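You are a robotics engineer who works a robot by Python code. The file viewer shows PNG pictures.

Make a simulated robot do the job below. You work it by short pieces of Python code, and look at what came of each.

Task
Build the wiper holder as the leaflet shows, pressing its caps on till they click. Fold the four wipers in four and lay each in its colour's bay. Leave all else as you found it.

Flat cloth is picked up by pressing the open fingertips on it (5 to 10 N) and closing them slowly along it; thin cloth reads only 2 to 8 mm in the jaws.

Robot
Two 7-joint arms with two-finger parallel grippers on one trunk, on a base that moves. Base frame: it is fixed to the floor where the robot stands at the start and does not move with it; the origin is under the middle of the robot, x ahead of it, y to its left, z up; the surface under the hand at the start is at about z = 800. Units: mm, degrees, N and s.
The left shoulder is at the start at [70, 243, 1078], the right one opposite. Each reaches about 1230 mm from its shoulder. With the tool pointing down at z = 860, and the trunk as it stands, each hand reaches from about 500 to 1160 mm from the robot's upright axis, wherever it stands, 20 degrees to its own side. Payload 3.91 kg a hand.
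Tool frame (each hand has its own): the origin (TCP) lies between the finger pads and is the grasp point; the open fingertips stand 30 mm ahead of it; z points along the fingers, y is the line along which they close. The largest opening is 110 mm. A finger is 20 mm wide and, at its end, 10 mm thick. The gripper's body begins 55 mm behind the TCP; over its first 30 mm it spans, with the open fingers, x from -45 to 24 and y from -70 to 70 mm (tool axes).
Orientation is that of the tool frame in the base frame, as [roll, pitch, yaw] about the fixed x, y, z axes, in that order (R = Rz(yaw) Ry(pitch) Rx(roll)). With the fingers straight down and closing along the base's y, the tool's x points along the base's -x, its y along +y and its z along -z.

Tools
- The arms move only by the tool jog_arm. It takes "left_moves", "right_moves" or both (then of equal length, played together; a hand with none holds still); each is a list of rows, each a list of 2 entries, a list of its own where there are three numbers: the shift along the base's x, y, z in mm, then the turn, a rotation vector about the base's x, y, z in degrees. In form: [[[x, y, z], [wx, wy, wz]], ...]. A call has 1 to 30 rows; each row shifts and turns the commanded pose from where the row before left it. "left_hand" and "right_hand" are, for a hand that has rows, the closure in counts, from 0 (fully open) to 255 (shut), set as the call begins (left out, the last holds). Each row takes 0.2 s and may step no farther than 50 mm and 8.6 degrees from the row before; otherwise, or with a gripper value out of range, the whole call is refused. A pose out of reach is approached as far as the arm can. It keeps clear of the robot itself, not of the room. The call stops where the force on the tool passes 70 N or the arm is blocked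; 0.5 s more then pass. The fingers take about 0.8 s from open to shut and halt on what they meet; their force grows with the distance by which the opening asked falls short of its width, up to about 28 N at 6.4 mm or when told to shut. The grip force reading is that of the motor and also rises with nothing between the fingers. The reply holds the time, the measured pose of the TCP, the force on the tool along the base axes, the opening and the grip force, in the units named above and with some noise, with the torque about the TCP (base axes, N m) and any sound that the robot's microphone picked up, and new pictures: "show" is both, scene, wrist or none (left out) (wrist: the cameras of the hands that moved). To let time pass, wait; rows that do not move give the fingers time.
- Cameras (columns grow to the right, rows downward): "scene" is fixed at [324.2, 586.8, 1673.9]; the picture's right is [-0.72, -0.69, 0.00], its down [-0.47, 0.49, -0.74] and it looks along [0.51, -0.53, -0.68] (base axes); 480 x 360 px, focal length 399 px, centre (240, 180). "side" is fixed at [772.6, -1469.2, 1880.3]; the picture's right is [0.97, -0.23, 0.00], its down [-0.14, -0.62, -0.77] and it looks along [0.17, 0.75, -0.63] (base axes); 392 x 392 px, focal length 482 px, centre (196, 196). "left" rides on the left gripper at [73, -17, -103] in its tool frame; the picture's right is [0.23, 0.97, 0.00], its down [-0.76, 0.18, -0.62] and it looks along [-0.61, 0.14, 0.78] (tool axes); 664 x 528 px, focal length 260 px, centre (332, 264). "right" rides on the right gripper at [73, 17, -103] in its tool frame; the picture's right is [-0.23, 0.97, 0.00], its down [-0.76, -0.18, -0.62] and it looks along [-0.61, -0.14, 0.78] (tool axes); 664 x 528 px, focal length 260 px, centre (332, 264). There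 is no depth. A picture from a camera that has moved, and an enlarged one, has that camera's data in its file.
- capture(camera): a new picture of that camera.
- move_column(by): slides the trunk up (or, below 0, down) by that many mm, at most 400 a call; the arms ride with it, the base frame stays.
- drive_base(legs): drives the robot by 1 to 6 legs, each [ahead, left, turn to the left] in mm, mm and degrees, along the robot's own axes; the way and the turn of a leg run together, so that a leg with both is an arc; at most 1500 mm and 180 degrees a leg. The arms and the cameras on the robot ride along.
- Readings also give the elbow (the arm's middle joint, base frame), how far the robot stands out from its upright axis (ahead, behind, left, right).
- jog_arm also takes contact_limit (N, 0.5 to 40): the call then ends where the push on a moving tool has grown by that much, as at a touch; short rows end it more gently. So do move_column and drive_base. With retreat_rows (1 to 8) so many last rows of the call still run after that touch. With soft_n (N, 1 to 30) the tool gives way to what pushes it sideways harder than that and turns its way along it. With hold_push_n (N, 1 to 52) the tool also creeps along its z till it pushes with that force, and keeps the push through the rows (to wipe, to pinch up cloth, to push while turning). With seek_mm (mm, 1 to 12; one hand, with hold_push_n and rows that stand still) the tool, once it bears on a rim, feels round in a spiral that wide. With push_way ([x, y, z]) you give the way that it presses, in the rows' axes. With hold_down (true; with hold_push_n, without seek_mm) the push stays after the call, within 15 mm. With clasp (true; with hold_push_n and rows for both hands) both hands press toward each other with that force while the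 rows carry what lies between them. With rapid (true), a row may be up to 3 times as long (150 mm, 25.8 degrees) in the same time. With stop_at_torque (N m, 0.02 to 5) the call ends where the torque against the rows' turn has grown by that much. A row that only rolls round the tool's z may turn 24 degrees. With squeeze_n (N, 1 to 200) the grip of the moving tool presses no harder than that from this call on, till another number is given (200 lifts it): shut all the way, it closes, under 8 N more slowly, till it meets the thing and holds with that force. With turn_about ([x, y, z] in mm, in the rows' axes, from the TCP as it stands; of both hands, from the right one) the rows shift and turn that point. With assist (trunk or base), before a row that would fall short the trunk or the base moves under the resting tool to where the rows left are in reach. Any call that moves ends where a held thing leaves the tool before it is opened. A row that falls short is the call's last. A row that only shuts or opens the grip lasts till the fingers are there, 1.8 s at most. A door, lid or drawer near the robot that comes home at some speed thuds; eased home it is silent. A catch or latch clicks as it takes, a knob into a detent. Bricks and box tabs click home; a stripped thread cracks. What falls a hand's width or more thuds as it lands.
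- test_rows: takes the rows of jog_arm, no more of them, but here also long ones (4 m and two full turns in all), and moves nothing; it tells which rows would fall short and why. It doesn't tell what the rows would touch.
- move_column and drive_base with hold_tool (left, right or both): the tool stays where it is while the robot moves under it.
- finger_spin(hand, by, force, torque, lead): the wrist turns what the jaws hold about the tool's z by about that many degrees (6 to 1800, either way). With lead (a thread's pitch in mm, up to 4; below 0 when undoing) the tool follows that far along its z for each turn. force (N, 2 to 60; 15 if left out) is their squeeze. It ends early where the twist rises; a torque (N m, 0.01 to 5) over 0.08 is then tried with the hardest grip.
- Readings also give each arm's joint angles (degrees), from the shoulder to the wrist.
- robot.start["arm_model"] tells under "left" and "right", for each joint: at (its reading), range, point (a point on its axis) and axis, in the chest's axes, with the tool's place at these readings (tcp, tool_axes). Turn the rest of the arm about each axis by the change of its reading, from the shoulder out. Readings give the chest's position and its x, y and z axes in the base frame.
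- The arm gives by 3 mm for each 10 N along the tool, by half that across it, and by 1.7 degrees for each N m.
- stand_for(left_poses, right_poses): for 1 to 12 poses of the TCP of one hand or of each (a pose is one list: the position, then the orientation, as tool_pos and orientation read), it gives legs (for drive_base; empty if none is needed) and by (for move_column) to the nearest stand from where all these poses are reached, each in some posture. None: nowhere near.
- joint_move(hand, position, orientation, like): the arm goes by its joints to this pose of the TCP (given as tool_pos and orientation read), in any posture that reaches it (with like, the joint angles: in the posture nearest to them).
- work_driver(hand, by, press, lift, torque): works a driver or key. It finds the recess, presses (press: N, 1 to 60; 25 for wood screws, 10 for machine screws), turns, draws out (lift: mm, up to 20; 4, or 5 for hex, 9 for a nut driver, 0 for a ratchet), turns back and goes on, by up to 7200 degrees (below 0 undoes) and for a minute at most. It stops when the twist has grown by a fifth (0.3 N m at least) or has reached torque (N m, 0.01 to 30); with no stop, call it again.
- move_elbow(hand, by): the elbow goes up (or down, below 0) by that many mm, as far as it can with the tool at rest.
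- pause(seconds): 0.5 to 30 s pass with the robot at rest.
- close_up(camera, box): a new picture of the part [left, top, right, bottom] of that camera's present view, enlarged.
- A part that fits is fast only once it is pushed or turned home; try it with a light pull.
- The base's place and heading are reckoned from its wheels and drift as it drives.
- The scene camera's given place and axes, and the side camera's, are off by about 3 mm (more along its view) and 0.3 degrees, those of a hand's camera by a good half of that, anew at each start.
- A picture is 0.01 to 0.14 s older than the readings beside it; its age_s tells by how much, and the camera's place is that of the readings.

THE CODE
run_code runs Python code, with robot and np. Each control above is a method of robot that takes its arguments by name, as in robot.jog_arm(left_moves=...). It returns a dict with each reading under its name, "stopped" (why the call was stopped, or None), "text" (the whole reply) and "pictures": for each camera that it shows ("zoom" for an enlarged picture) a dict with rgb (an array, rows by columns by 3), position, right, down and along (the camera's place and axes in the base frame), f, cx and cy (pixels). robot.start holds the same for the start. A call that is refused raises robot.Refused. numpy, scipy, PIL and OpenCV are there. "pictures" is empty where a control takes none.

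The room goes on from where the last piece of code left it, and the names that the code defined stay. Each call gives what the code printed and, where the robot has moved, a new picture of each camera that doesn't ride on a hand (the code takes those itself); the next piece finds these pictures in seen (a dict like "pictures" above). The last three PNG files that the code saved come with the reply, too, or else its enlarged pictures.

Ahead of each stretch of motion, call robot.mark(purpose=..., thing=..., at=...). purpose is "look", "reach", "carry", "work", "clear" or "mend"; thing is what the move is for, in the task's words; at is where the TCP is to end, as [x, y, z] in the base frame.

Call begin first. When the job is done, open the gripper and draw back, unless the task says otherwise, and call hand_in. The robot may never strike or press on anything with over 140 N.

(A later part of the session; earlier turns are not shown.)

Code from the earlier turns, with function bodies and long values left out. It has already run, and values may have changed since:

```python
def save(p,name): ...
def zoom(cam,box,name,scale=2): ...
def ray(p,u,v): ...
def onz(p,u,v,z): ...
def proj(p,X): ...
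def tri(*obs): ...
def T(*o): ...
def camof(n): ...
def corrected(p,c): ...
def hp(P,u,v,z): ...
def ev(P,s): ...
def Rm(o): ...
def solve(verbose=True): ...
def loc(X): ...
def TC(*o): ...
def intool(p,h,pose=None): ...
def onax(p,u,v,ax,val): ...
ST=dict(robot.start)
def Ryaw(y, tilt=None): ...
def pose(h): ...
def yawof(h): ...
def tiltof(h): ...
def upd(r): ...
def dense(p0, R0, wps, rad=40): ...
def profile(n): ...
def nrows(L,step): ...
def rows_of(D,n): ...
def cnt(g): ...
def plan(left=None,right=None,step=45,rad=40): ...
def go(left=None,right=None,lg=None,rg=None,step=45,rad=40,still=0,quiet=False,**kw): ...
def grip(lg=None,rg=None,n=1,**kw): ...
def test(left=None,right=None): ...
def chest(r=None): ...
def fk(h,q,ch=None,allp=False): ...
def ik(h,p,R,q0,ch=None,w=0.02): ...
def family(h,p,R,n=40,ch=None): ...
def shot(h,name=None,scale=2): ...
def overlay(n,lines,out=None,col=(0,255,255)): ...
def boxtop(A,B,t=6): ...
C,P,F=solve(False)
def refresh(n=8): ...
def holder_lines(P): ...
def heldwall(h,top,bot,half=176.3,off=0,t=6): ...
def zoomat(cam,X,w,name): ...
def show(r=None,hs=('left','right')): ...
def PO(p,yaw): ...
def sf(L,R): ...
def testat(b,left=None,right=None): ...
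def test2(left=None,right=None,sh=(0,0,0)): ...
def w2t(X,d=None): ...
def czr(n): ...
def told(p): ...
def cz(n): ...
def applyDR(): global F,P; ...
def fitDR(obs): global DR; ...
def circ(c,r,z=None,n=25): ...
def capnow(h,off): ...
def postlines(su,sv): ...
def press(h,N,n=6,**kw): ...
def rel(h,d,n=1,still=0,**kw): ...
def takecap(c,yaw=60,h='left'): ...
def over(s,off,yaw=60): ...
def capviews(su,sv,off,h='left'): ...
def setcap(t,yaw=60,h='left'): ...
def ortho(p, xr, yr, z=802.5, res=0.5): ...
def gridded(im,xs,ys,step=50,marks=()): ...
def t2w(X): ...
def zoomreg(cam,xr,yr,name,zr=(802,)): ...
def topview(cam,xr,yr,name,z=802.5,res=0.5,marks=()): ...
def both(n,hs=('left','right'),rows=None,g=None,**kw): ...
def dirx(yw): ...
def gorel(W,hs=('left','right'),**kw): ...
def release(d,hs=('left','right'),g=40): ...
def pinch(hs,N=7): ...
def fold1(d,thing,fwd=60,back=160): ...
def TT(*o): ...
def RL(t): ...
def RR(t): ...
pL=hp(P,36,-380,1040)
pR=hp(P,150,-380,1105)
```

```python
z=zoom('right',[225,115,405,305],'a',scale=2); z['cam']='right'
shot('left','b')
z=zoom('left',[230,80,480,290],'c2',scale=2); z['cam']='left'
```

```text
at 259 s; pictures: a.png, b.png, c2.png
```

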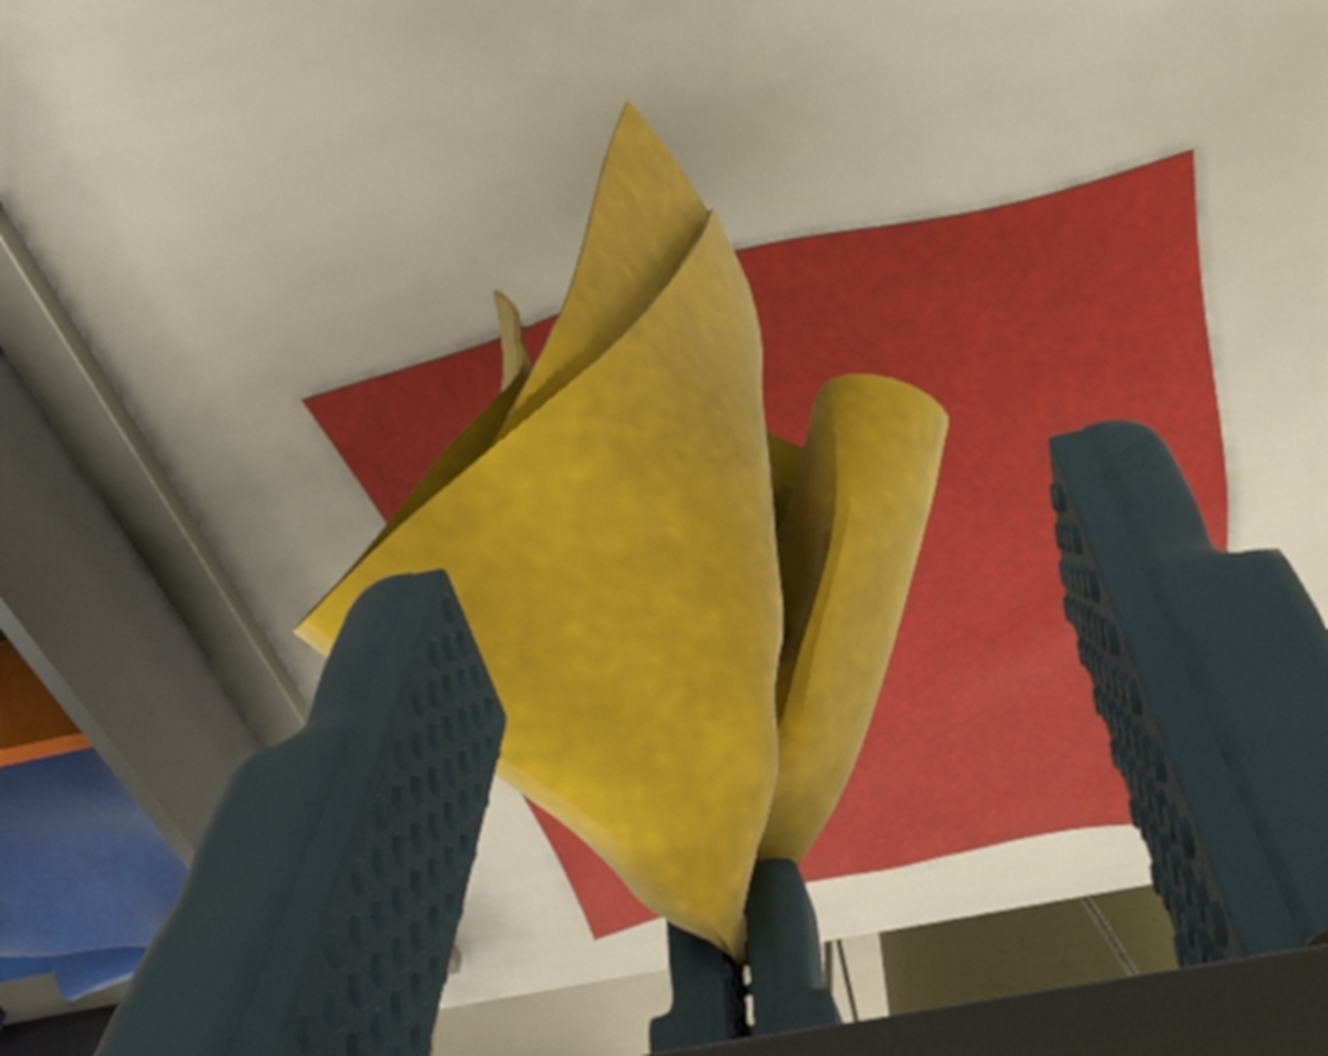

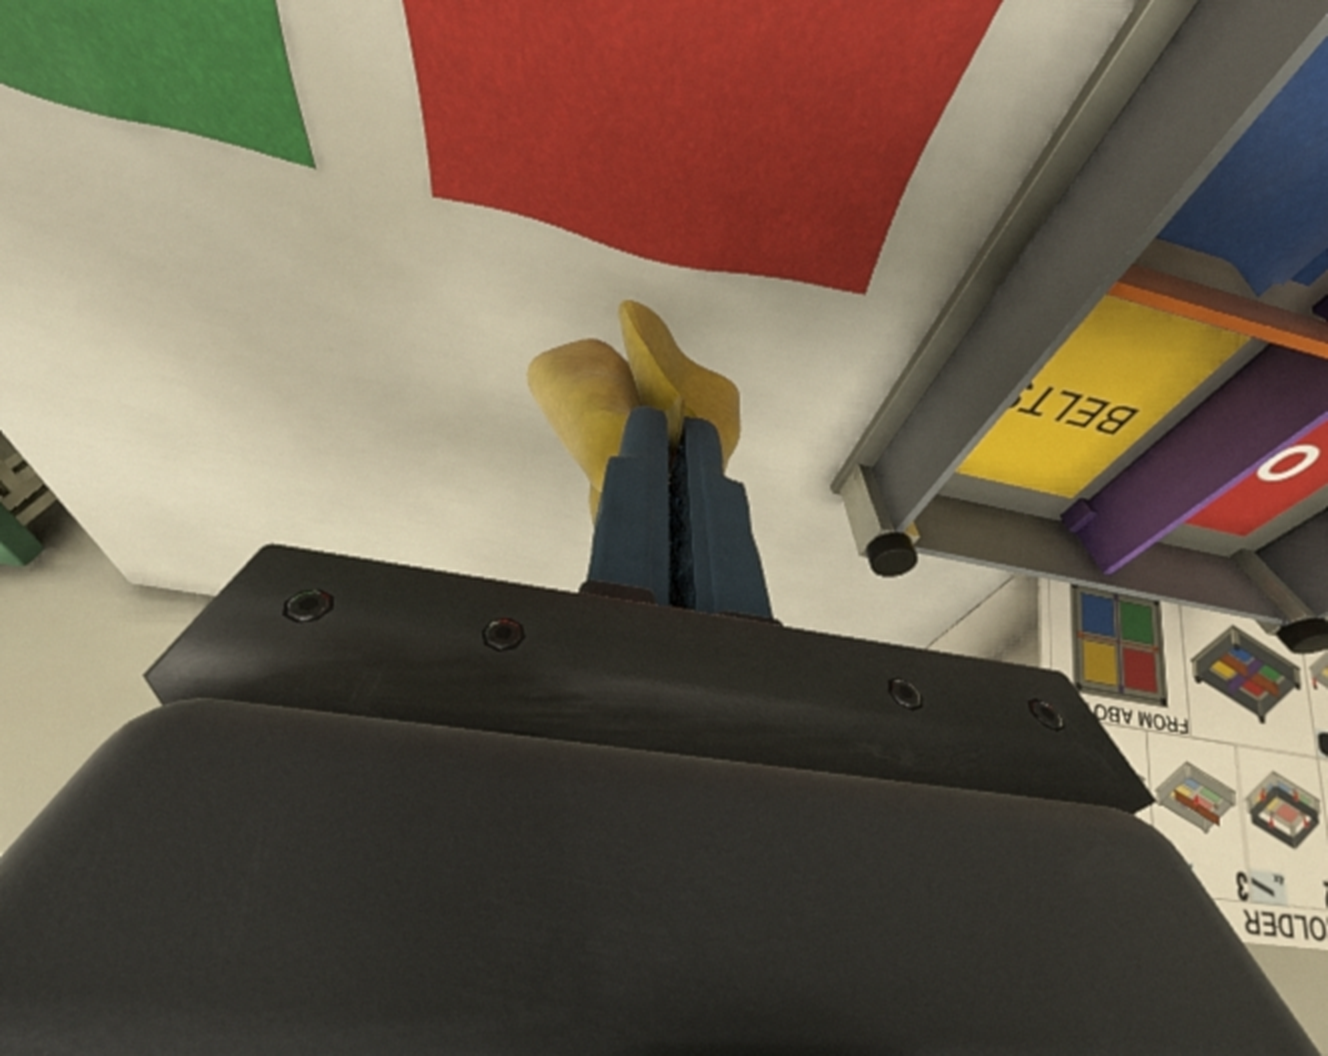

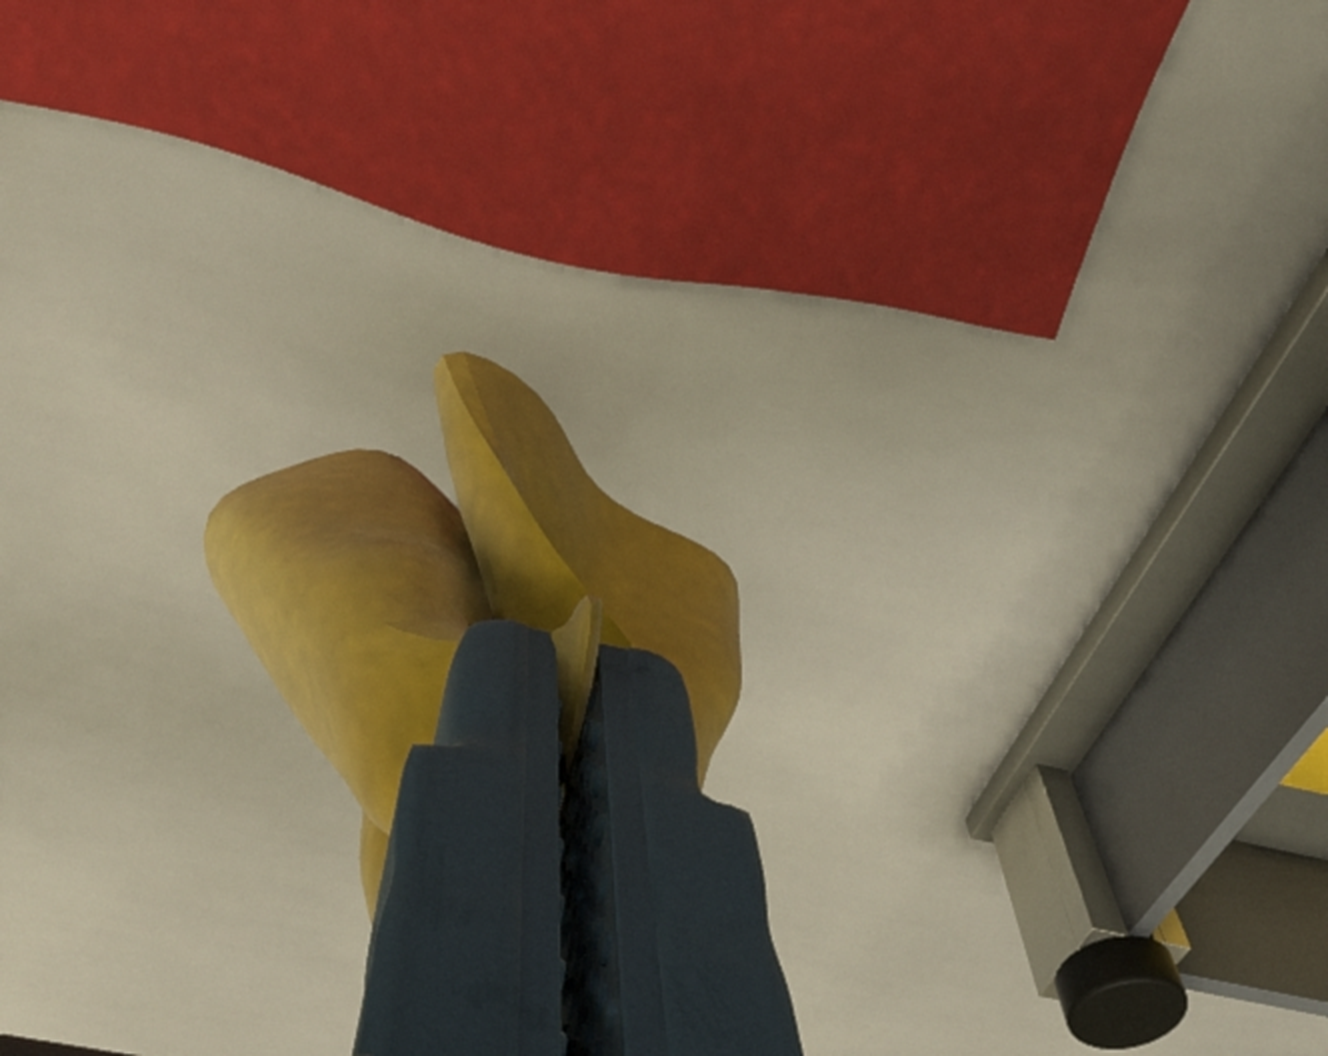

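```python
tcp=pose('left')[0]
def rayof(n,u,v):
    p=cz(n); d=np.array(p['along'])+(u-p['cx'])/p['f']*np.array(p['right'])+(v-p['cy'])/p['f']*np.array(p['down']); return np.array(p['position'],float),d/np.linalg.norm(d)
def onsph(n,u,v,c,R):
    o,d=rayof(n,u,v); b=(c-o)@d; q=b*b-((c-o)@(c-o)-R*R)
    if q<0: return None,np.sqrt((c-o)@(c-o)-b*b)
    return [(o+d*(b+s*np.sqrt(q))-tcp).round() for s in(-1,1)]
o,d=rayof('a',740,960); print('apex', [(o+d*t-tcp).round() for t in (190,210,230,250,270)])
ap=tcp+[5,0,-12]
for nm,uv,Rs in(('crest',(295,630),(100,115,130)),('c1',(710,210),(160,175,185)),('c2',(630,100),(160,175,185)),('c3',(497,292),(160,175,185)),('tube',(880,385),(110,125))):
    for R in Rs: print(nm,R,onsph('a',*uv,ap,R))
zoomreg('side',(860,1000),(-480,-360),'d',zr=(880,1050))
zoomreg('scene',(860,1000),(-480,-360),'e',zr=(880,1050))
```

```text
apex [array([ 62., -13.,  34.]), array([ 47., -10.,  22.]), array([31., -7.,  9.]), array([16., -3., -3.]), array([  1.,  -0., -15.])]
crest 100 [array([ 96.,  42., -11.]), array([ 63.,  67., -59.])]
crest 115 [array([113.,  29.,  15.]), array([ 46.,  80., -84.])]
crest 130 [array([126.,  19.,  33.]), array([  33.,   89., -102.])]
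c1 160 [array([156., -33.,  30.]), array([  80.,  -17., -152.])]
c1 175 [array([165., -34.,  50.]), array([  71.,  -15., -173.])]
c1 185 [array([170., -36.,  63.]), array([  66.,  -14., -186.])]
c2 160 [array([161., -27.,  13.]), array([ 112.,  -10., -130.])]
c2 175 [array([170., -30.,  40.]), array([ 103.,   -6., -157.])]
c2 185 [array([175., -32.,  55.]), array([  98.,   -5., -172.])]
c3 160 [array([157., -14.,  37.]), array([  73.,   33., -153.])]
c3 175 [array([165., -19.,  56.]), array([  65.,   37., -172.])]
c3 185 [array([170., -22.,  68.]), array([  59.,   40., -184.])]
tube 110 [array([105., -45., -25.]), array([ 66., -45., -91.])]
tube 125 [array([121., -44.,   3.]), array([  50.,  -45., -119.])]
at 259 s; pictures: d.png, e.png
```

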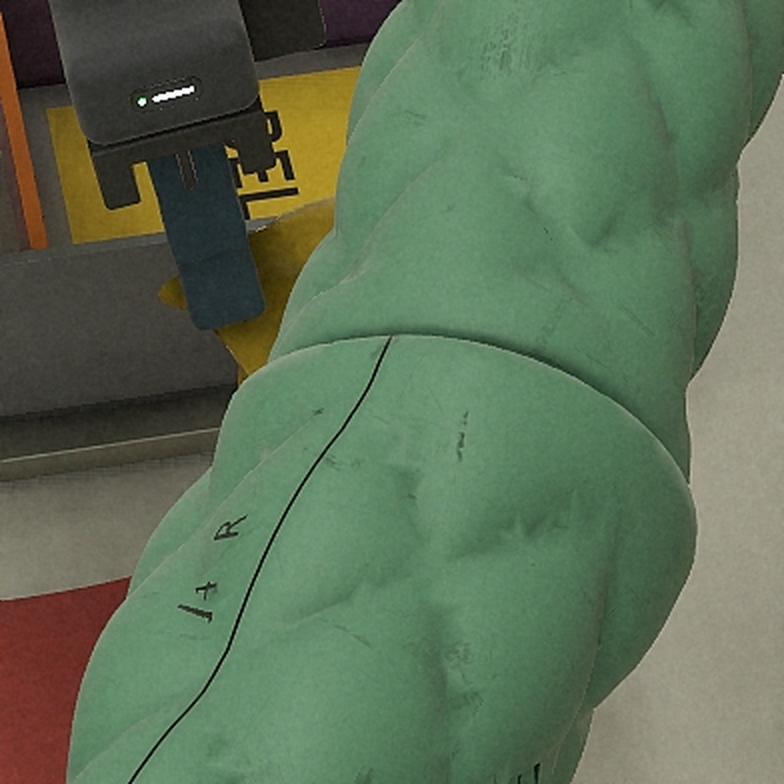

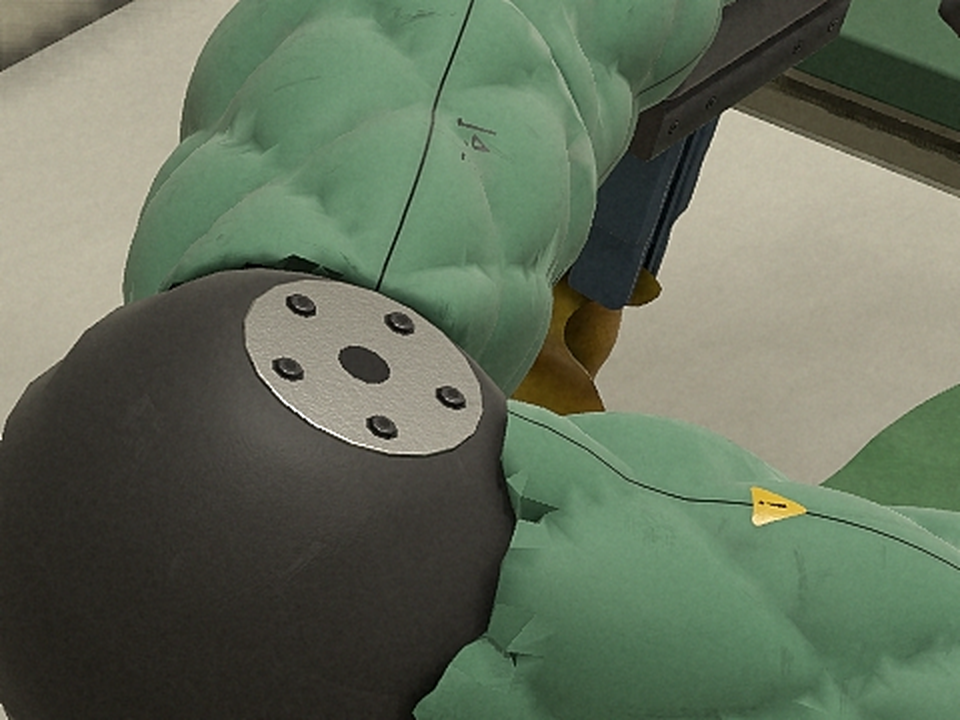

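```python
robot.mark(purpose='mend',thing='yellow wiper',at=[985,-378,1075])
r=go(right=[(np.array([988,-378,1078.]),RR(8))],step=30,still=1)
z=zoom('right',[260,90,500,300],'f',scale=2); z['cam']='right'
zoomreg('side',(860,1000),(-480,-360),'d',zr=(880,1050))
```

```text
right [ 987.8 -378.5 1077.7] yaw -179.60 tilt [0.14, 8.07] F [0.1, 0.1, -0.2] M [-0.01, 0.03, 0.01] gap 60.3 gf 0.0 q [102, 11, -86, 80, 108, -101, -109] elb [800.0, -832.0, 1192.0]
  clock 260.0 stopped None []
at 260 s; pictures: scene, side, f.png, d.png
```

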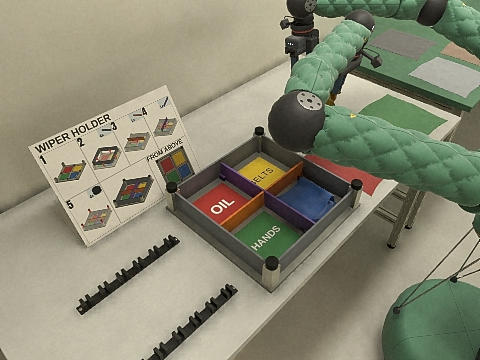

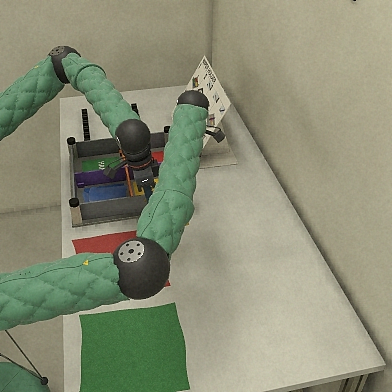

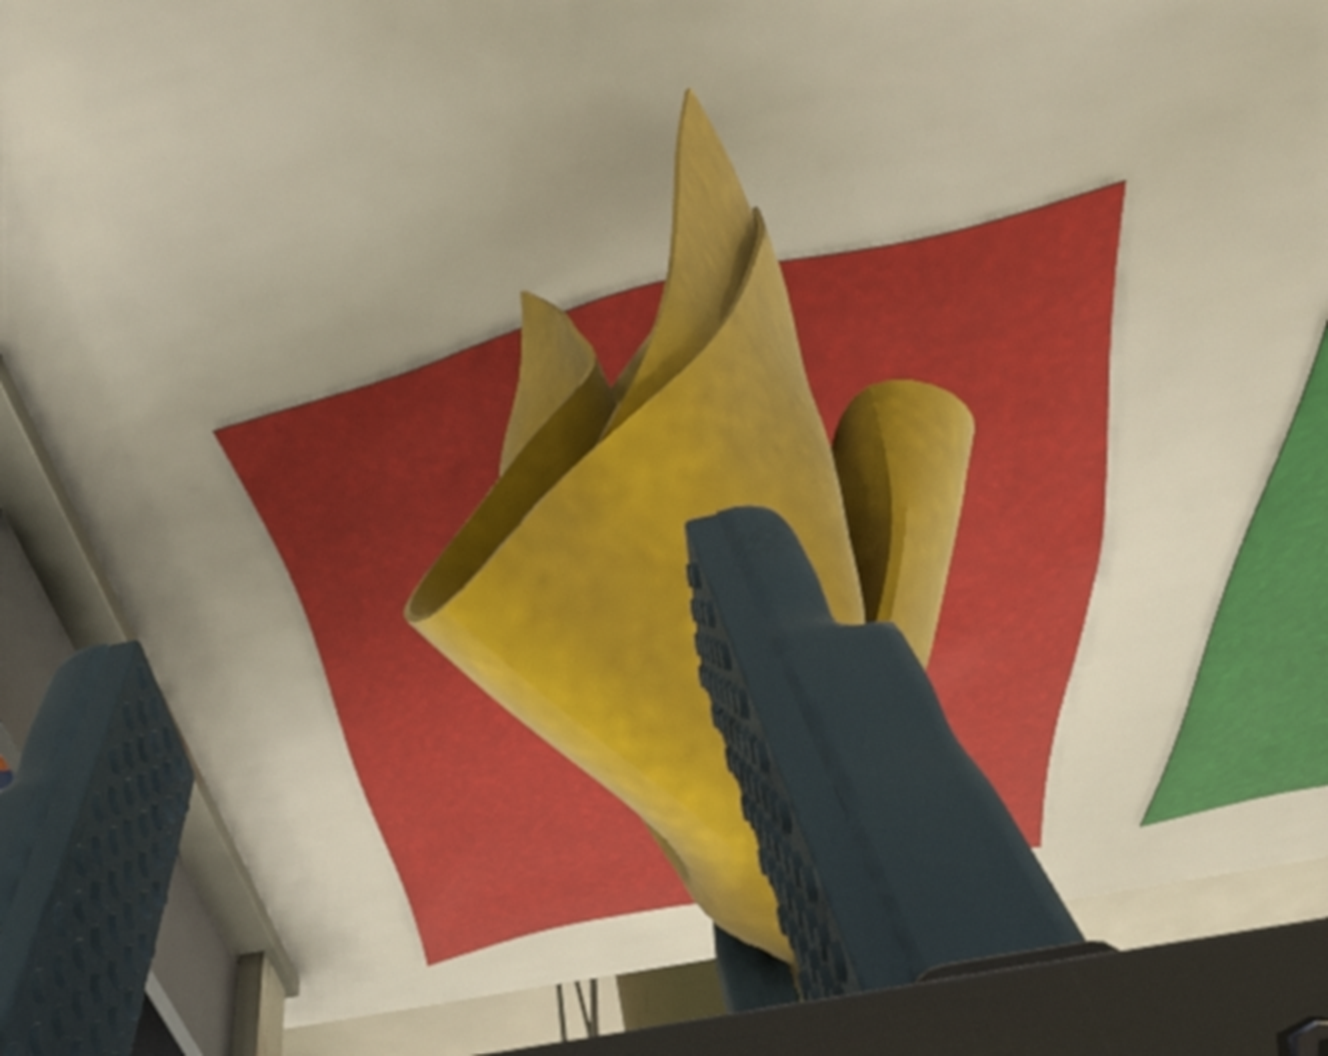

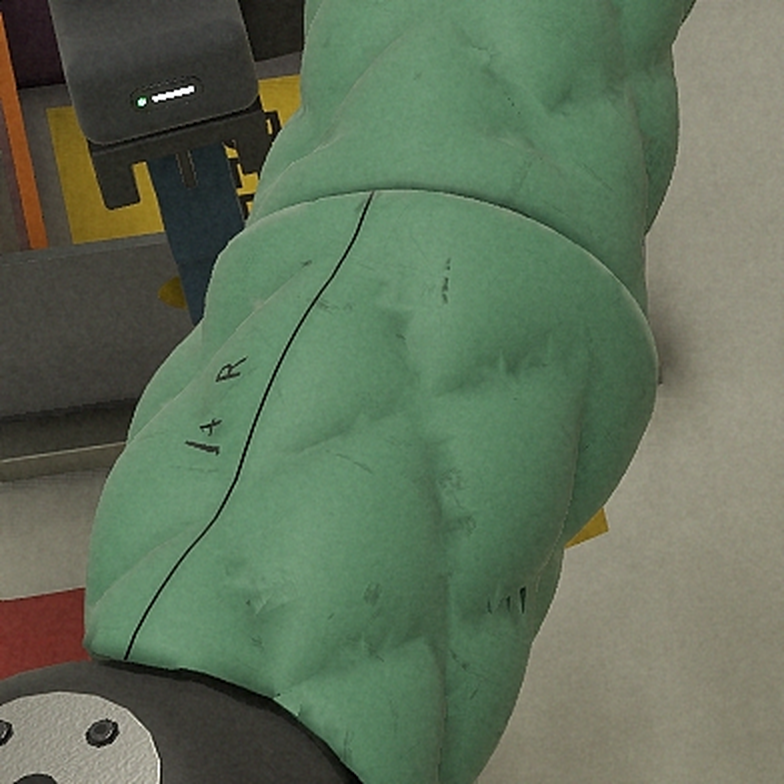

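```python
for nm,a,f in(('crest',(295,632),(408,615)),('c1',(710,210),(757,208)),('c2',(630,102),(689,90)),('c3',(497,292),(523,292)),('tube',(865,376),(905,381)),('apex',(738,958),(795,965)),('crestbend',(665,915),(712,920))):
    print(nm,TT(('a',*a),('f',*f)))
z=zoom('right',[325,135,405,225],'g',scale=2); z['cam']='right'
```

```text
crest (array([ 85.,  50., -27.]), [0.7, 0.7])
c1 (array([  92.,  -20., -123.]), [0.2, 0.2])
c2 (array([ 112.,  -10., -129.]), [0.1, 0.1])
c3 (array([  87.,   25., -123.]), [0.1, 0.1])
tube (array([  61.,  -43., -106.]), [0.0, 0.0])
apex (array([  5.,  -1., -14.]), [1.2, 1.2])
crestbend (array([ 10.,  12., -23.]), [1.2, 1.2])
at 260 s; pictures: g.png
```

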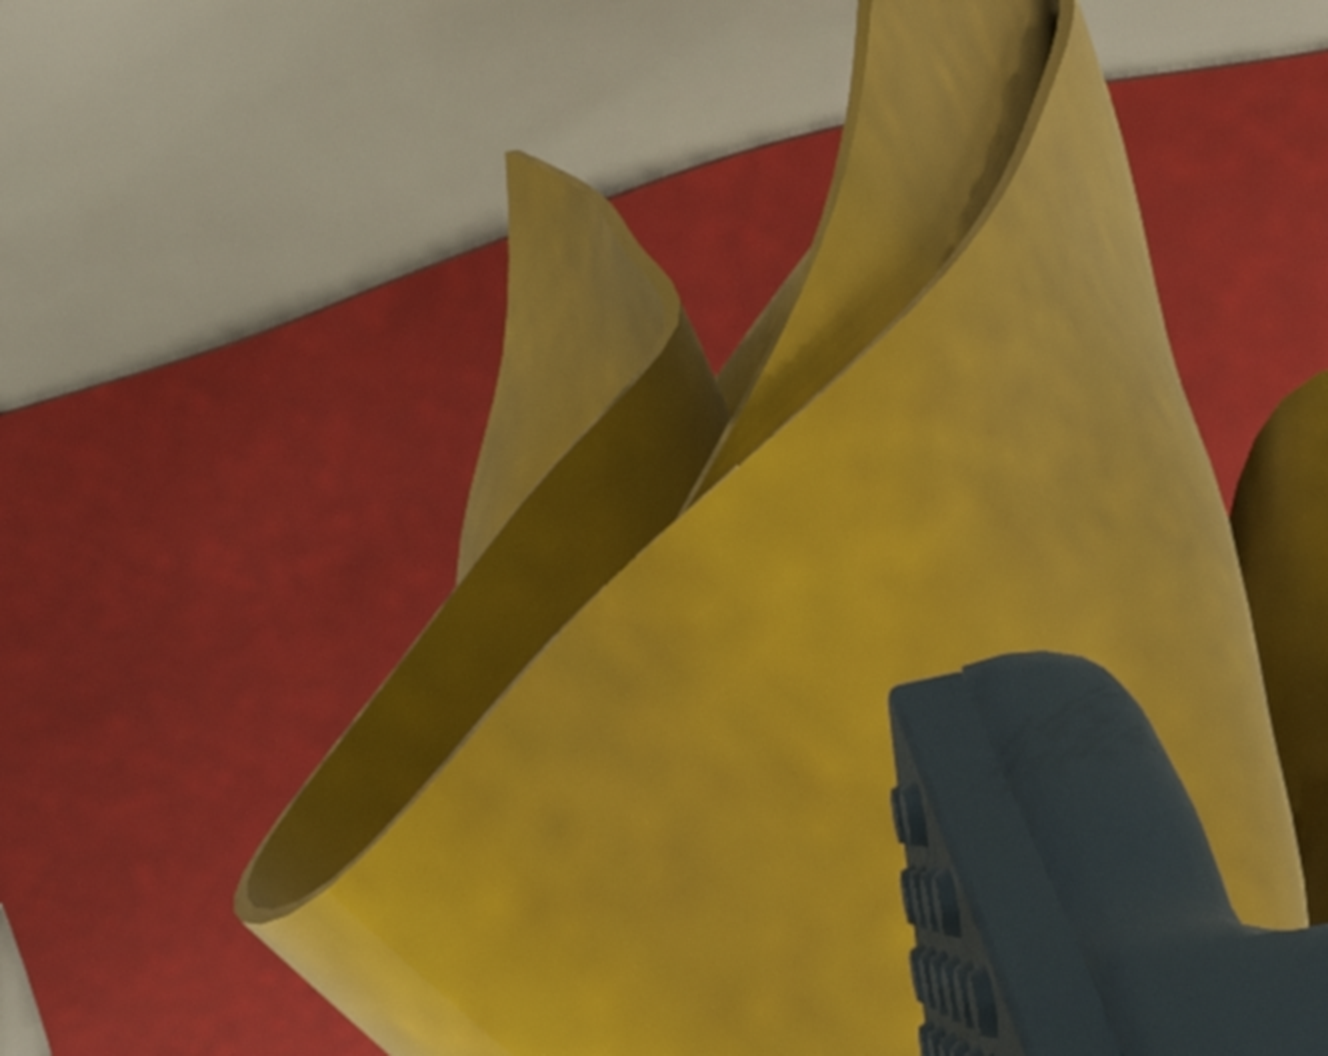

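```python
def curve3(na,ca,nf,cf):
    ca=np.array(ca,float); cf=np.array(cf,float)
    t=np.linspace(0,len(cf)-1,300); cfd=np.c_[np.interp(t,range(len(cf)),cf[:,0]),np.interp(t,range(len(cf)),cf[:,1])]
    out=[]
    for a in ca:
        best=min(((TC((na,*a),(nf,*f))) for f in cfd),key=lambda x:max(x[1]))
        out.append(best[0]); print((best[0]-tcp).round(),best[1])
    return np.array(out)
print('inner'); curve3('a',[(630,102),(608,160),(592,230),(575,285),(555,335),(530,380),(505,425)],'f',[(689,90),(679,140),(675,230),(668,290),(650,340),(625,390),(600,440)])
print('outer -y'); curve3('a',[(710,210),(680,265),(630,325),(560,385),(490,447),(400,527),(340,585),(295,632)],'f',[(757,208),(748,260),(722,325),(670,380),(600,442),(520,520),(450,595),(415,620)])
```

```text
inner
[ 112.  -10. -129.] [0.1, 0.1]
[ 109.   -5. -113.] [0.0, 0.0]
[105.  -1. -96.] [0.1, 0.1]
[102.   2. -82.] [0.0, 0.0]
[100.   6. -72.] [0.0, 0.0]
[ 97.  10. -63.] [0.0, 0.0]
[ 94.  15. -57.] [0.0, 0.0]
outer -y
[  92.  -20. -123.] [0.2, 0.2]
[  93.  -14. -101.] [0.0, 0.0]
[ 96.  -6. -77.] [0.0, 0.0]
[ 99.   5. -57.] [0.0, 0.0]
[ 95.  17. -49.] [0.0, 0.0]
[ 93.  31. -36.] [0.0, 0.0]
[ 91.  40. -27.] [0.0, 0.0]
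[ 87.  49. -24.] [0.3, 0.3]
at 260 s; pictures: none, as the robot has not moved
```

```python
tgt=tcp+[81,33,-21]
test2(None,[(tcp+[96,36,15],RR(15)),(tgt,RR(18))])
robot.mark(purpose='mend',thing='yellow wiper',at=tgt.tolist())
r=go(right=[(tcp+[95,36,15],RR(16),20),(tgt,RR(18))],rg=76,step=18,still=1)
z=zoom('right',[200,90,480,310],'f2',scale=2); z['cam']='right'
shot('left','b')
```

```text
every row is in reach
right [ 959.6 -391.8 1019.4] yaw -179.90 tilt [0.17, 17.61] F [0.5, 0.5, -0.2] M [-0.07, 0.06, 0.03] gap 76.4 gf 0.0 q [98, 13, -86, 83, 114, -102, -107] elb [806.0, -850.0, 1149.0]
  clock 261.6 stopped None []
at 262 s; pictures: scene, side, f2.png, b.png
```

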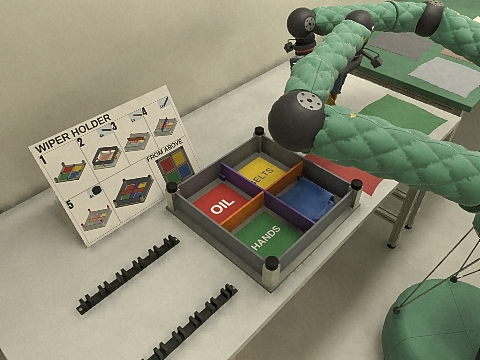

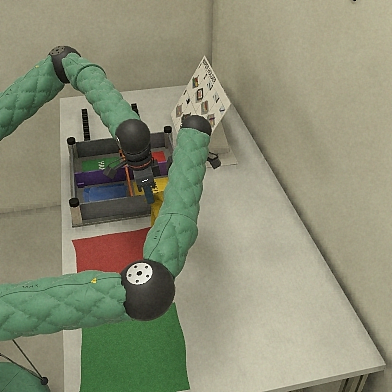

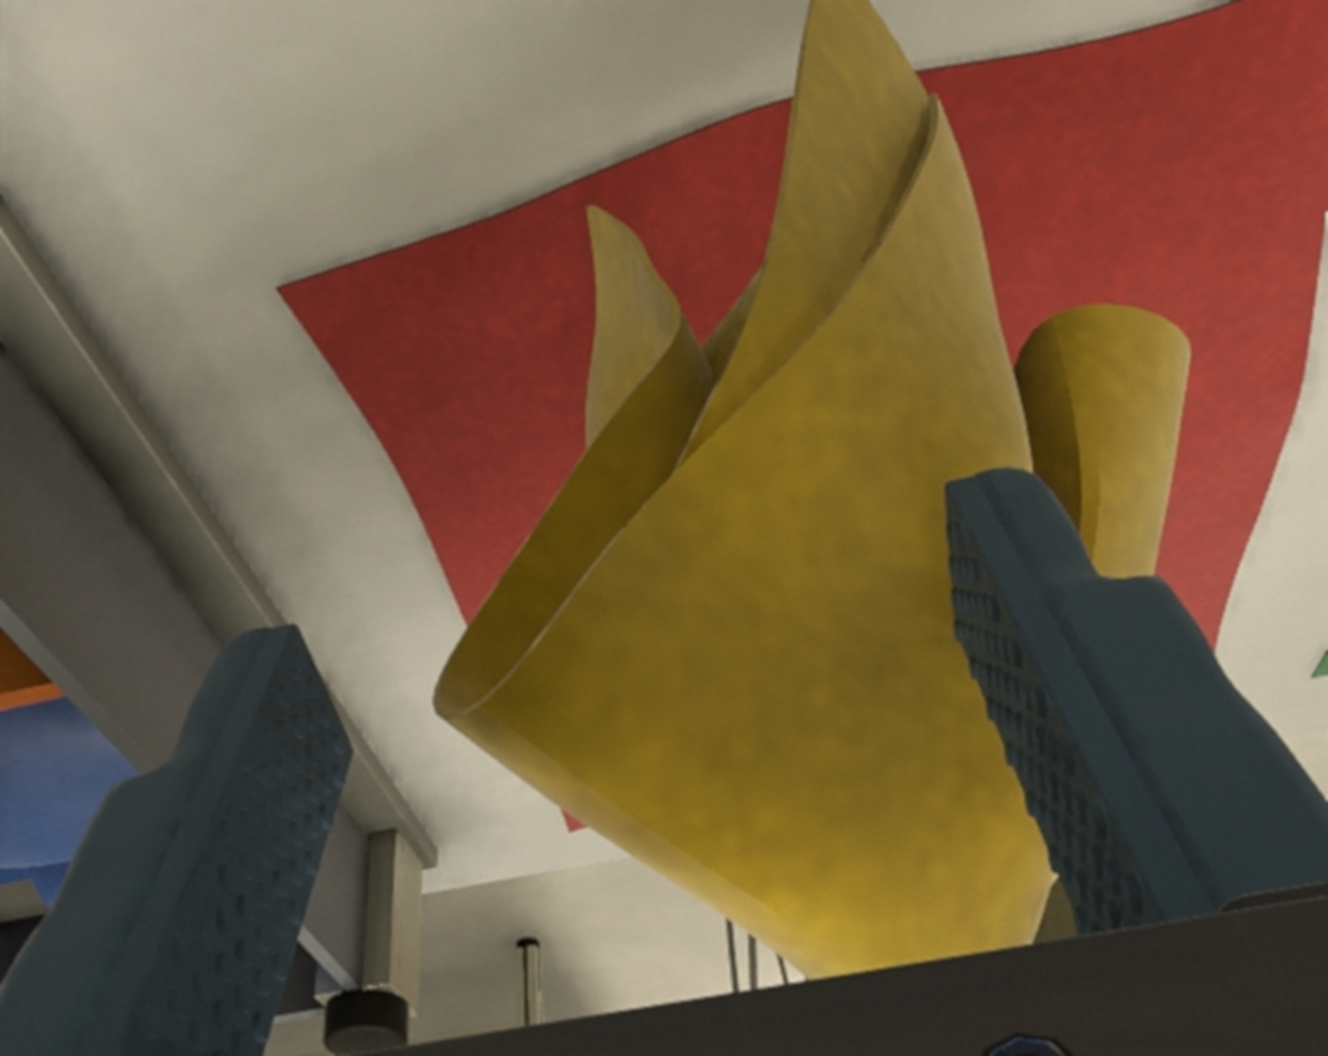

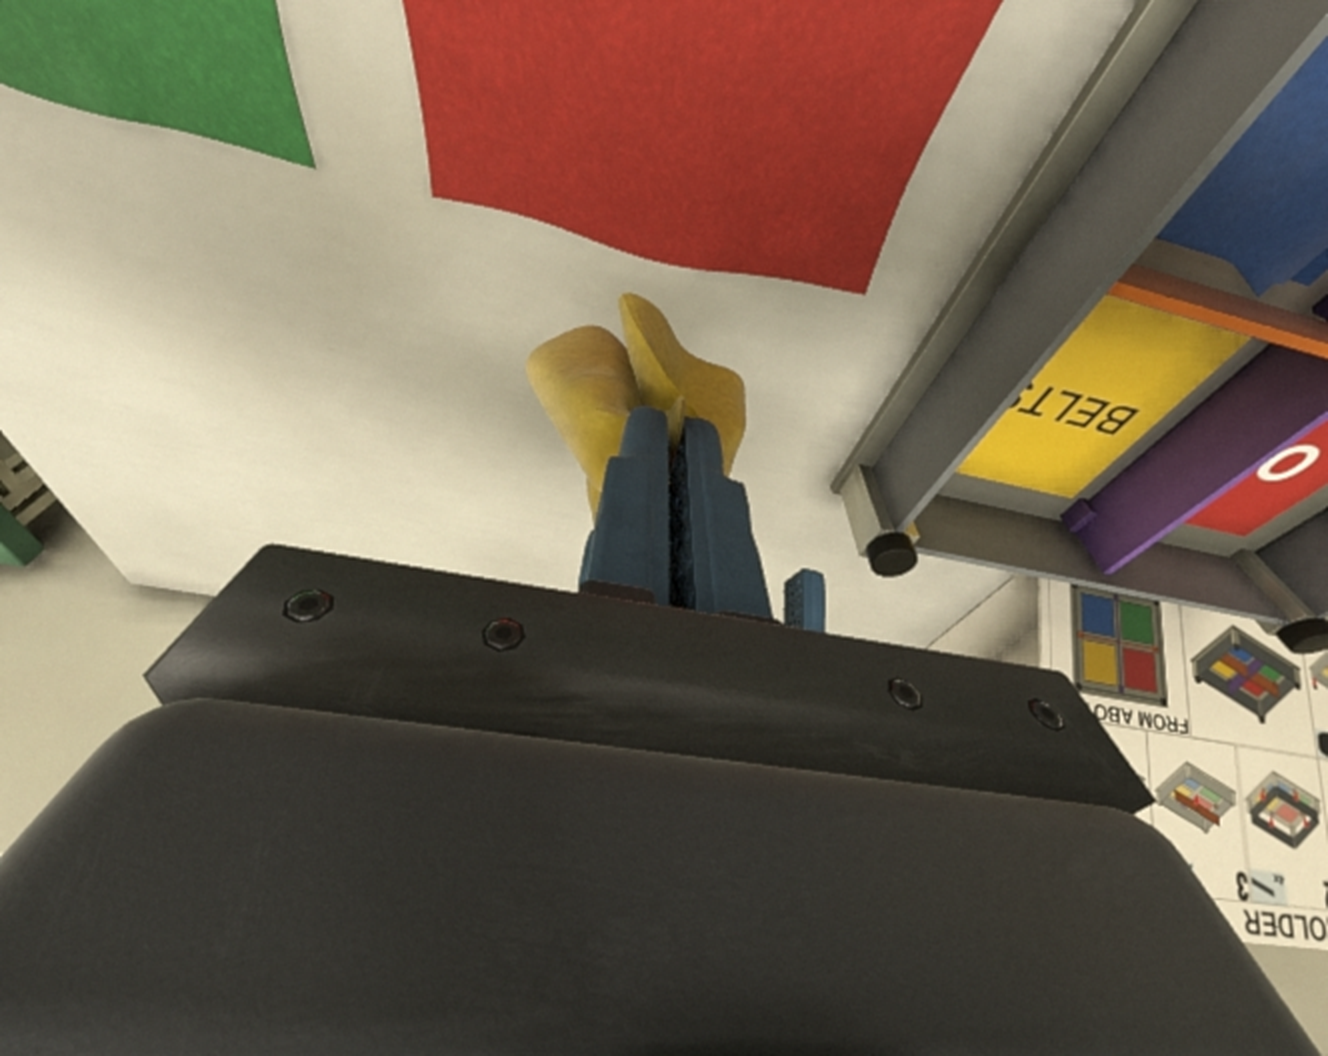

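```python
o,d=rayof('f2',437,708)
for t in (120,130,140,150,160): 
    X=o+d*t; print((X-tcp).round(), 'tool',(pose('right')[1].inv().apply(X-pose('right')[0])).round(), np.linalg.norm(X-tcp-[5,-1,-14]).round())
print(np.linalg.norm(np.array([85,50,-27])-[5,-1,-14]))
print(proj(cz('f2'),[tcp+[85,50,-27],tcp+[92,-20,-123],tcp+[87,25,-123]]))
```

```text
[ 95.  47. -21.] tool [ 13. -14.  -4.] 102.0
[ 88.  49. -27.] tool [  8. -17.   5.] 98.0
[ 80.  52. -34.] tool [  3. -19.  13.] 94.0
[ 73.  55. -40.] tool [ -2. -22.  21.] 92.0
[ 66.  57. -47.] tool [ -7. -25.  29.] 91.0
95.7601169589929
[[439.  727.3]
 [923.   46.7]
 [609.4 166.9]]
at 262 s; pictures: none, as the robot has not moved
```

```python
r=grip(rg=0,n=3)
z=zoom('right',[200,60,480,280],'f3',scale=2); z['cam']='right'
shot('left','b')
```

```text
right [ 959.4 -392.  1019.1] yaw -180.00 tilt [0.0, 17.71] F [0.5, 0.2, -0.1] M [-0.05, 0.07, 0.01] gap 4.1 gf 17.6 q [98, 13, -86, 83, 114, -102, -107] elb [806.0, -849.0, 1147.0]
  clock 265.4 stopped None ['left_mean force: [0.32, 0.43, -0.31]', 'right_mean force: [0.41, 0.31, -0.26]']
at 266 s; pictures: scene, side, f3.png, b.png
```

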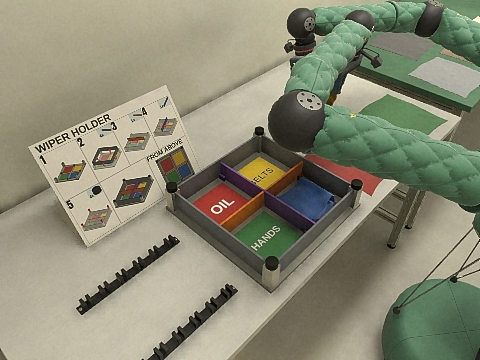

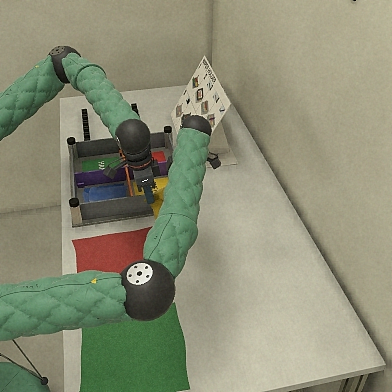

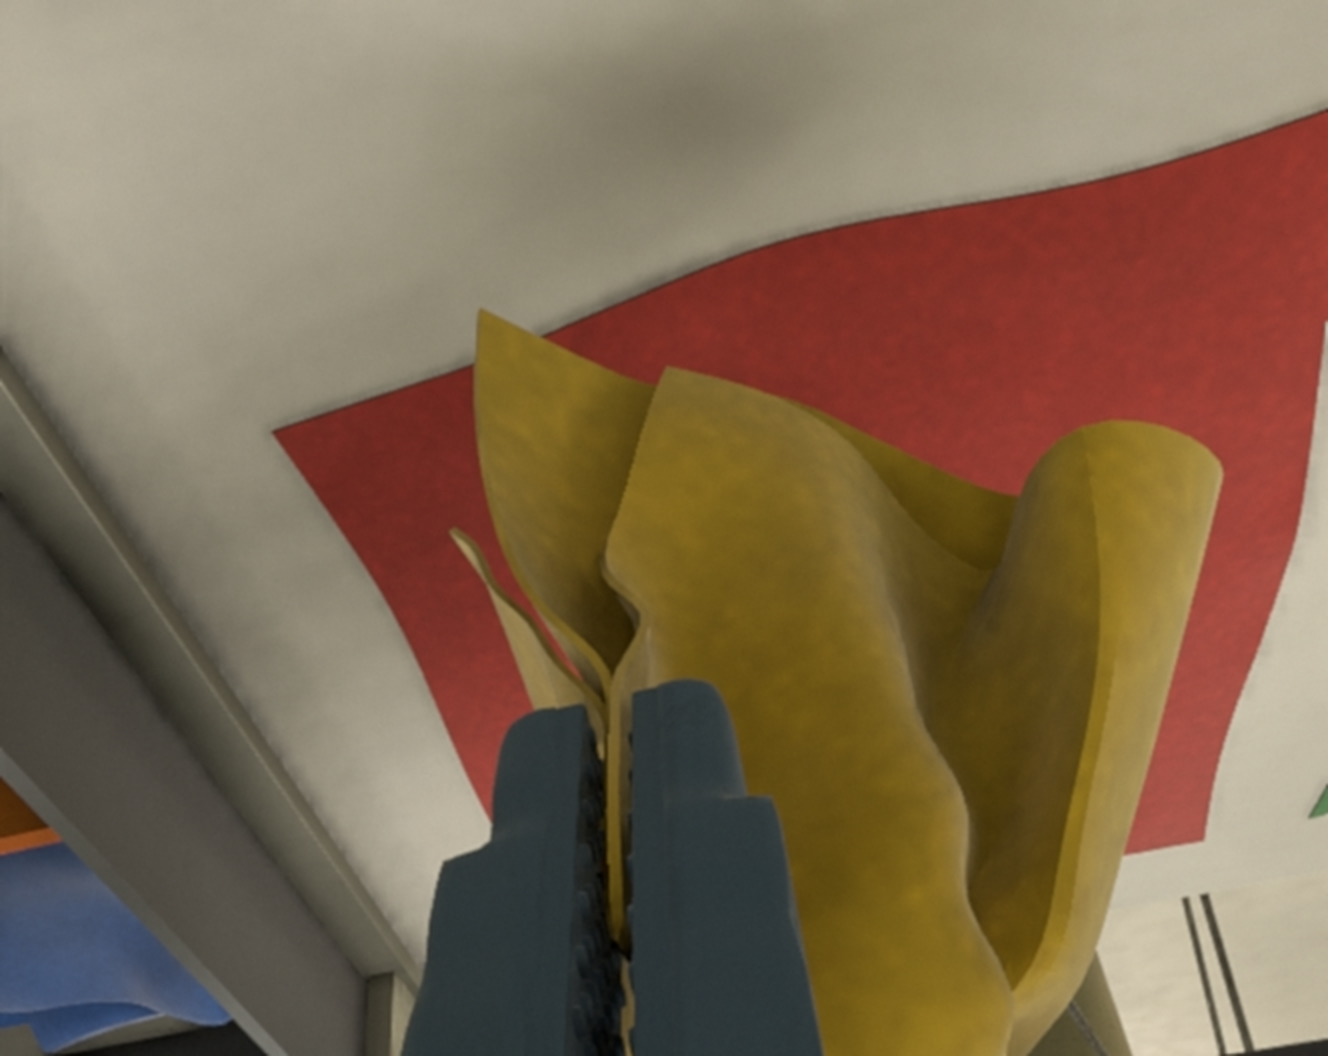

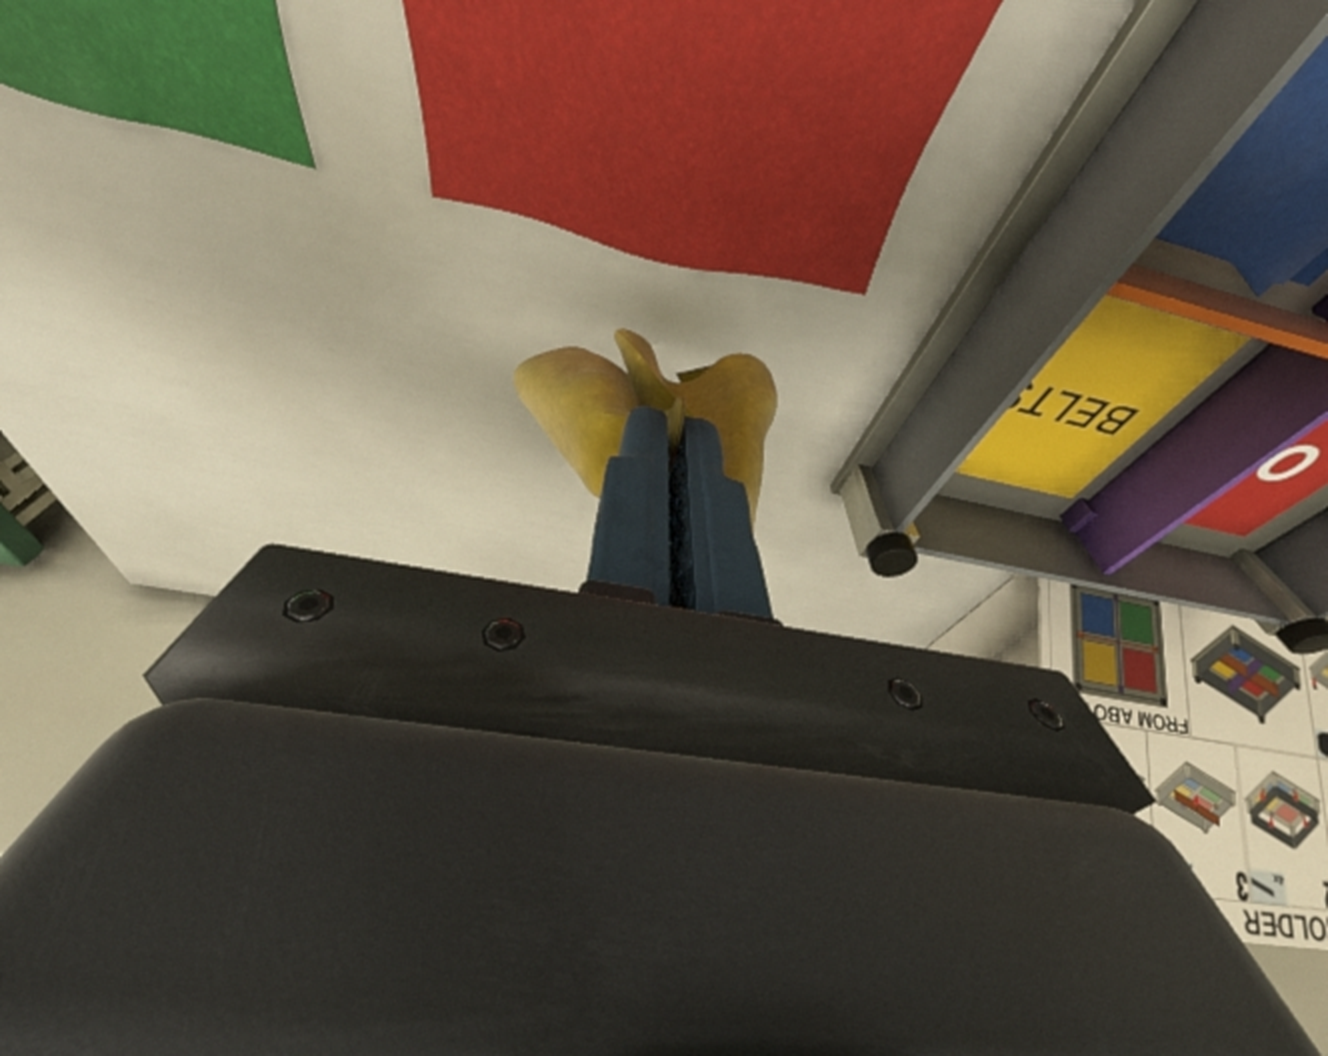

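```python
tgt=tcp+[91,0.5,0]
test2(None,[(tgt,RR(9))])
robot.mark(purpose='mend',thing='yellow wiper',at=tgt.tolist())
r=go(right=[(tcp+[88,16,-10],RR(14),10),(tgt,RR(9))],step=12,still=2)
print(ST['left_wrist_force'])
z=zoom('right',[200,60,480,280],'f4',scale=2); z['cam']='right'
z=zoom('left',[230,80,480,290],'c2',scale=2); z['cam']='left'
zoomreg('side',(860,1000),(-480,-360),'d',zr=(880,1050))
```

```text
every row is in reach
right [ 969.2 -423.5 1039.5] yaw -179.70 tilt [0.05, 9.16] F [0.2, 0.6, -0.4] M [-0.08, 0.03, 0.0] gap 4.1 gf 17.0 q [100, 17, -86, 87, 108, -99, -108] elb [796.0, -884.0, 1170.0]
  clock 267.5 stopped None ['left_mean force: [0.27, 0.26, -0.09]', 'right_mean force: [0.4, 0.5, -0.39]']
[0.4, 0.4, 0.1]
at 268 s; pictures: scene, side, f4.png, c2.png, d.png
```

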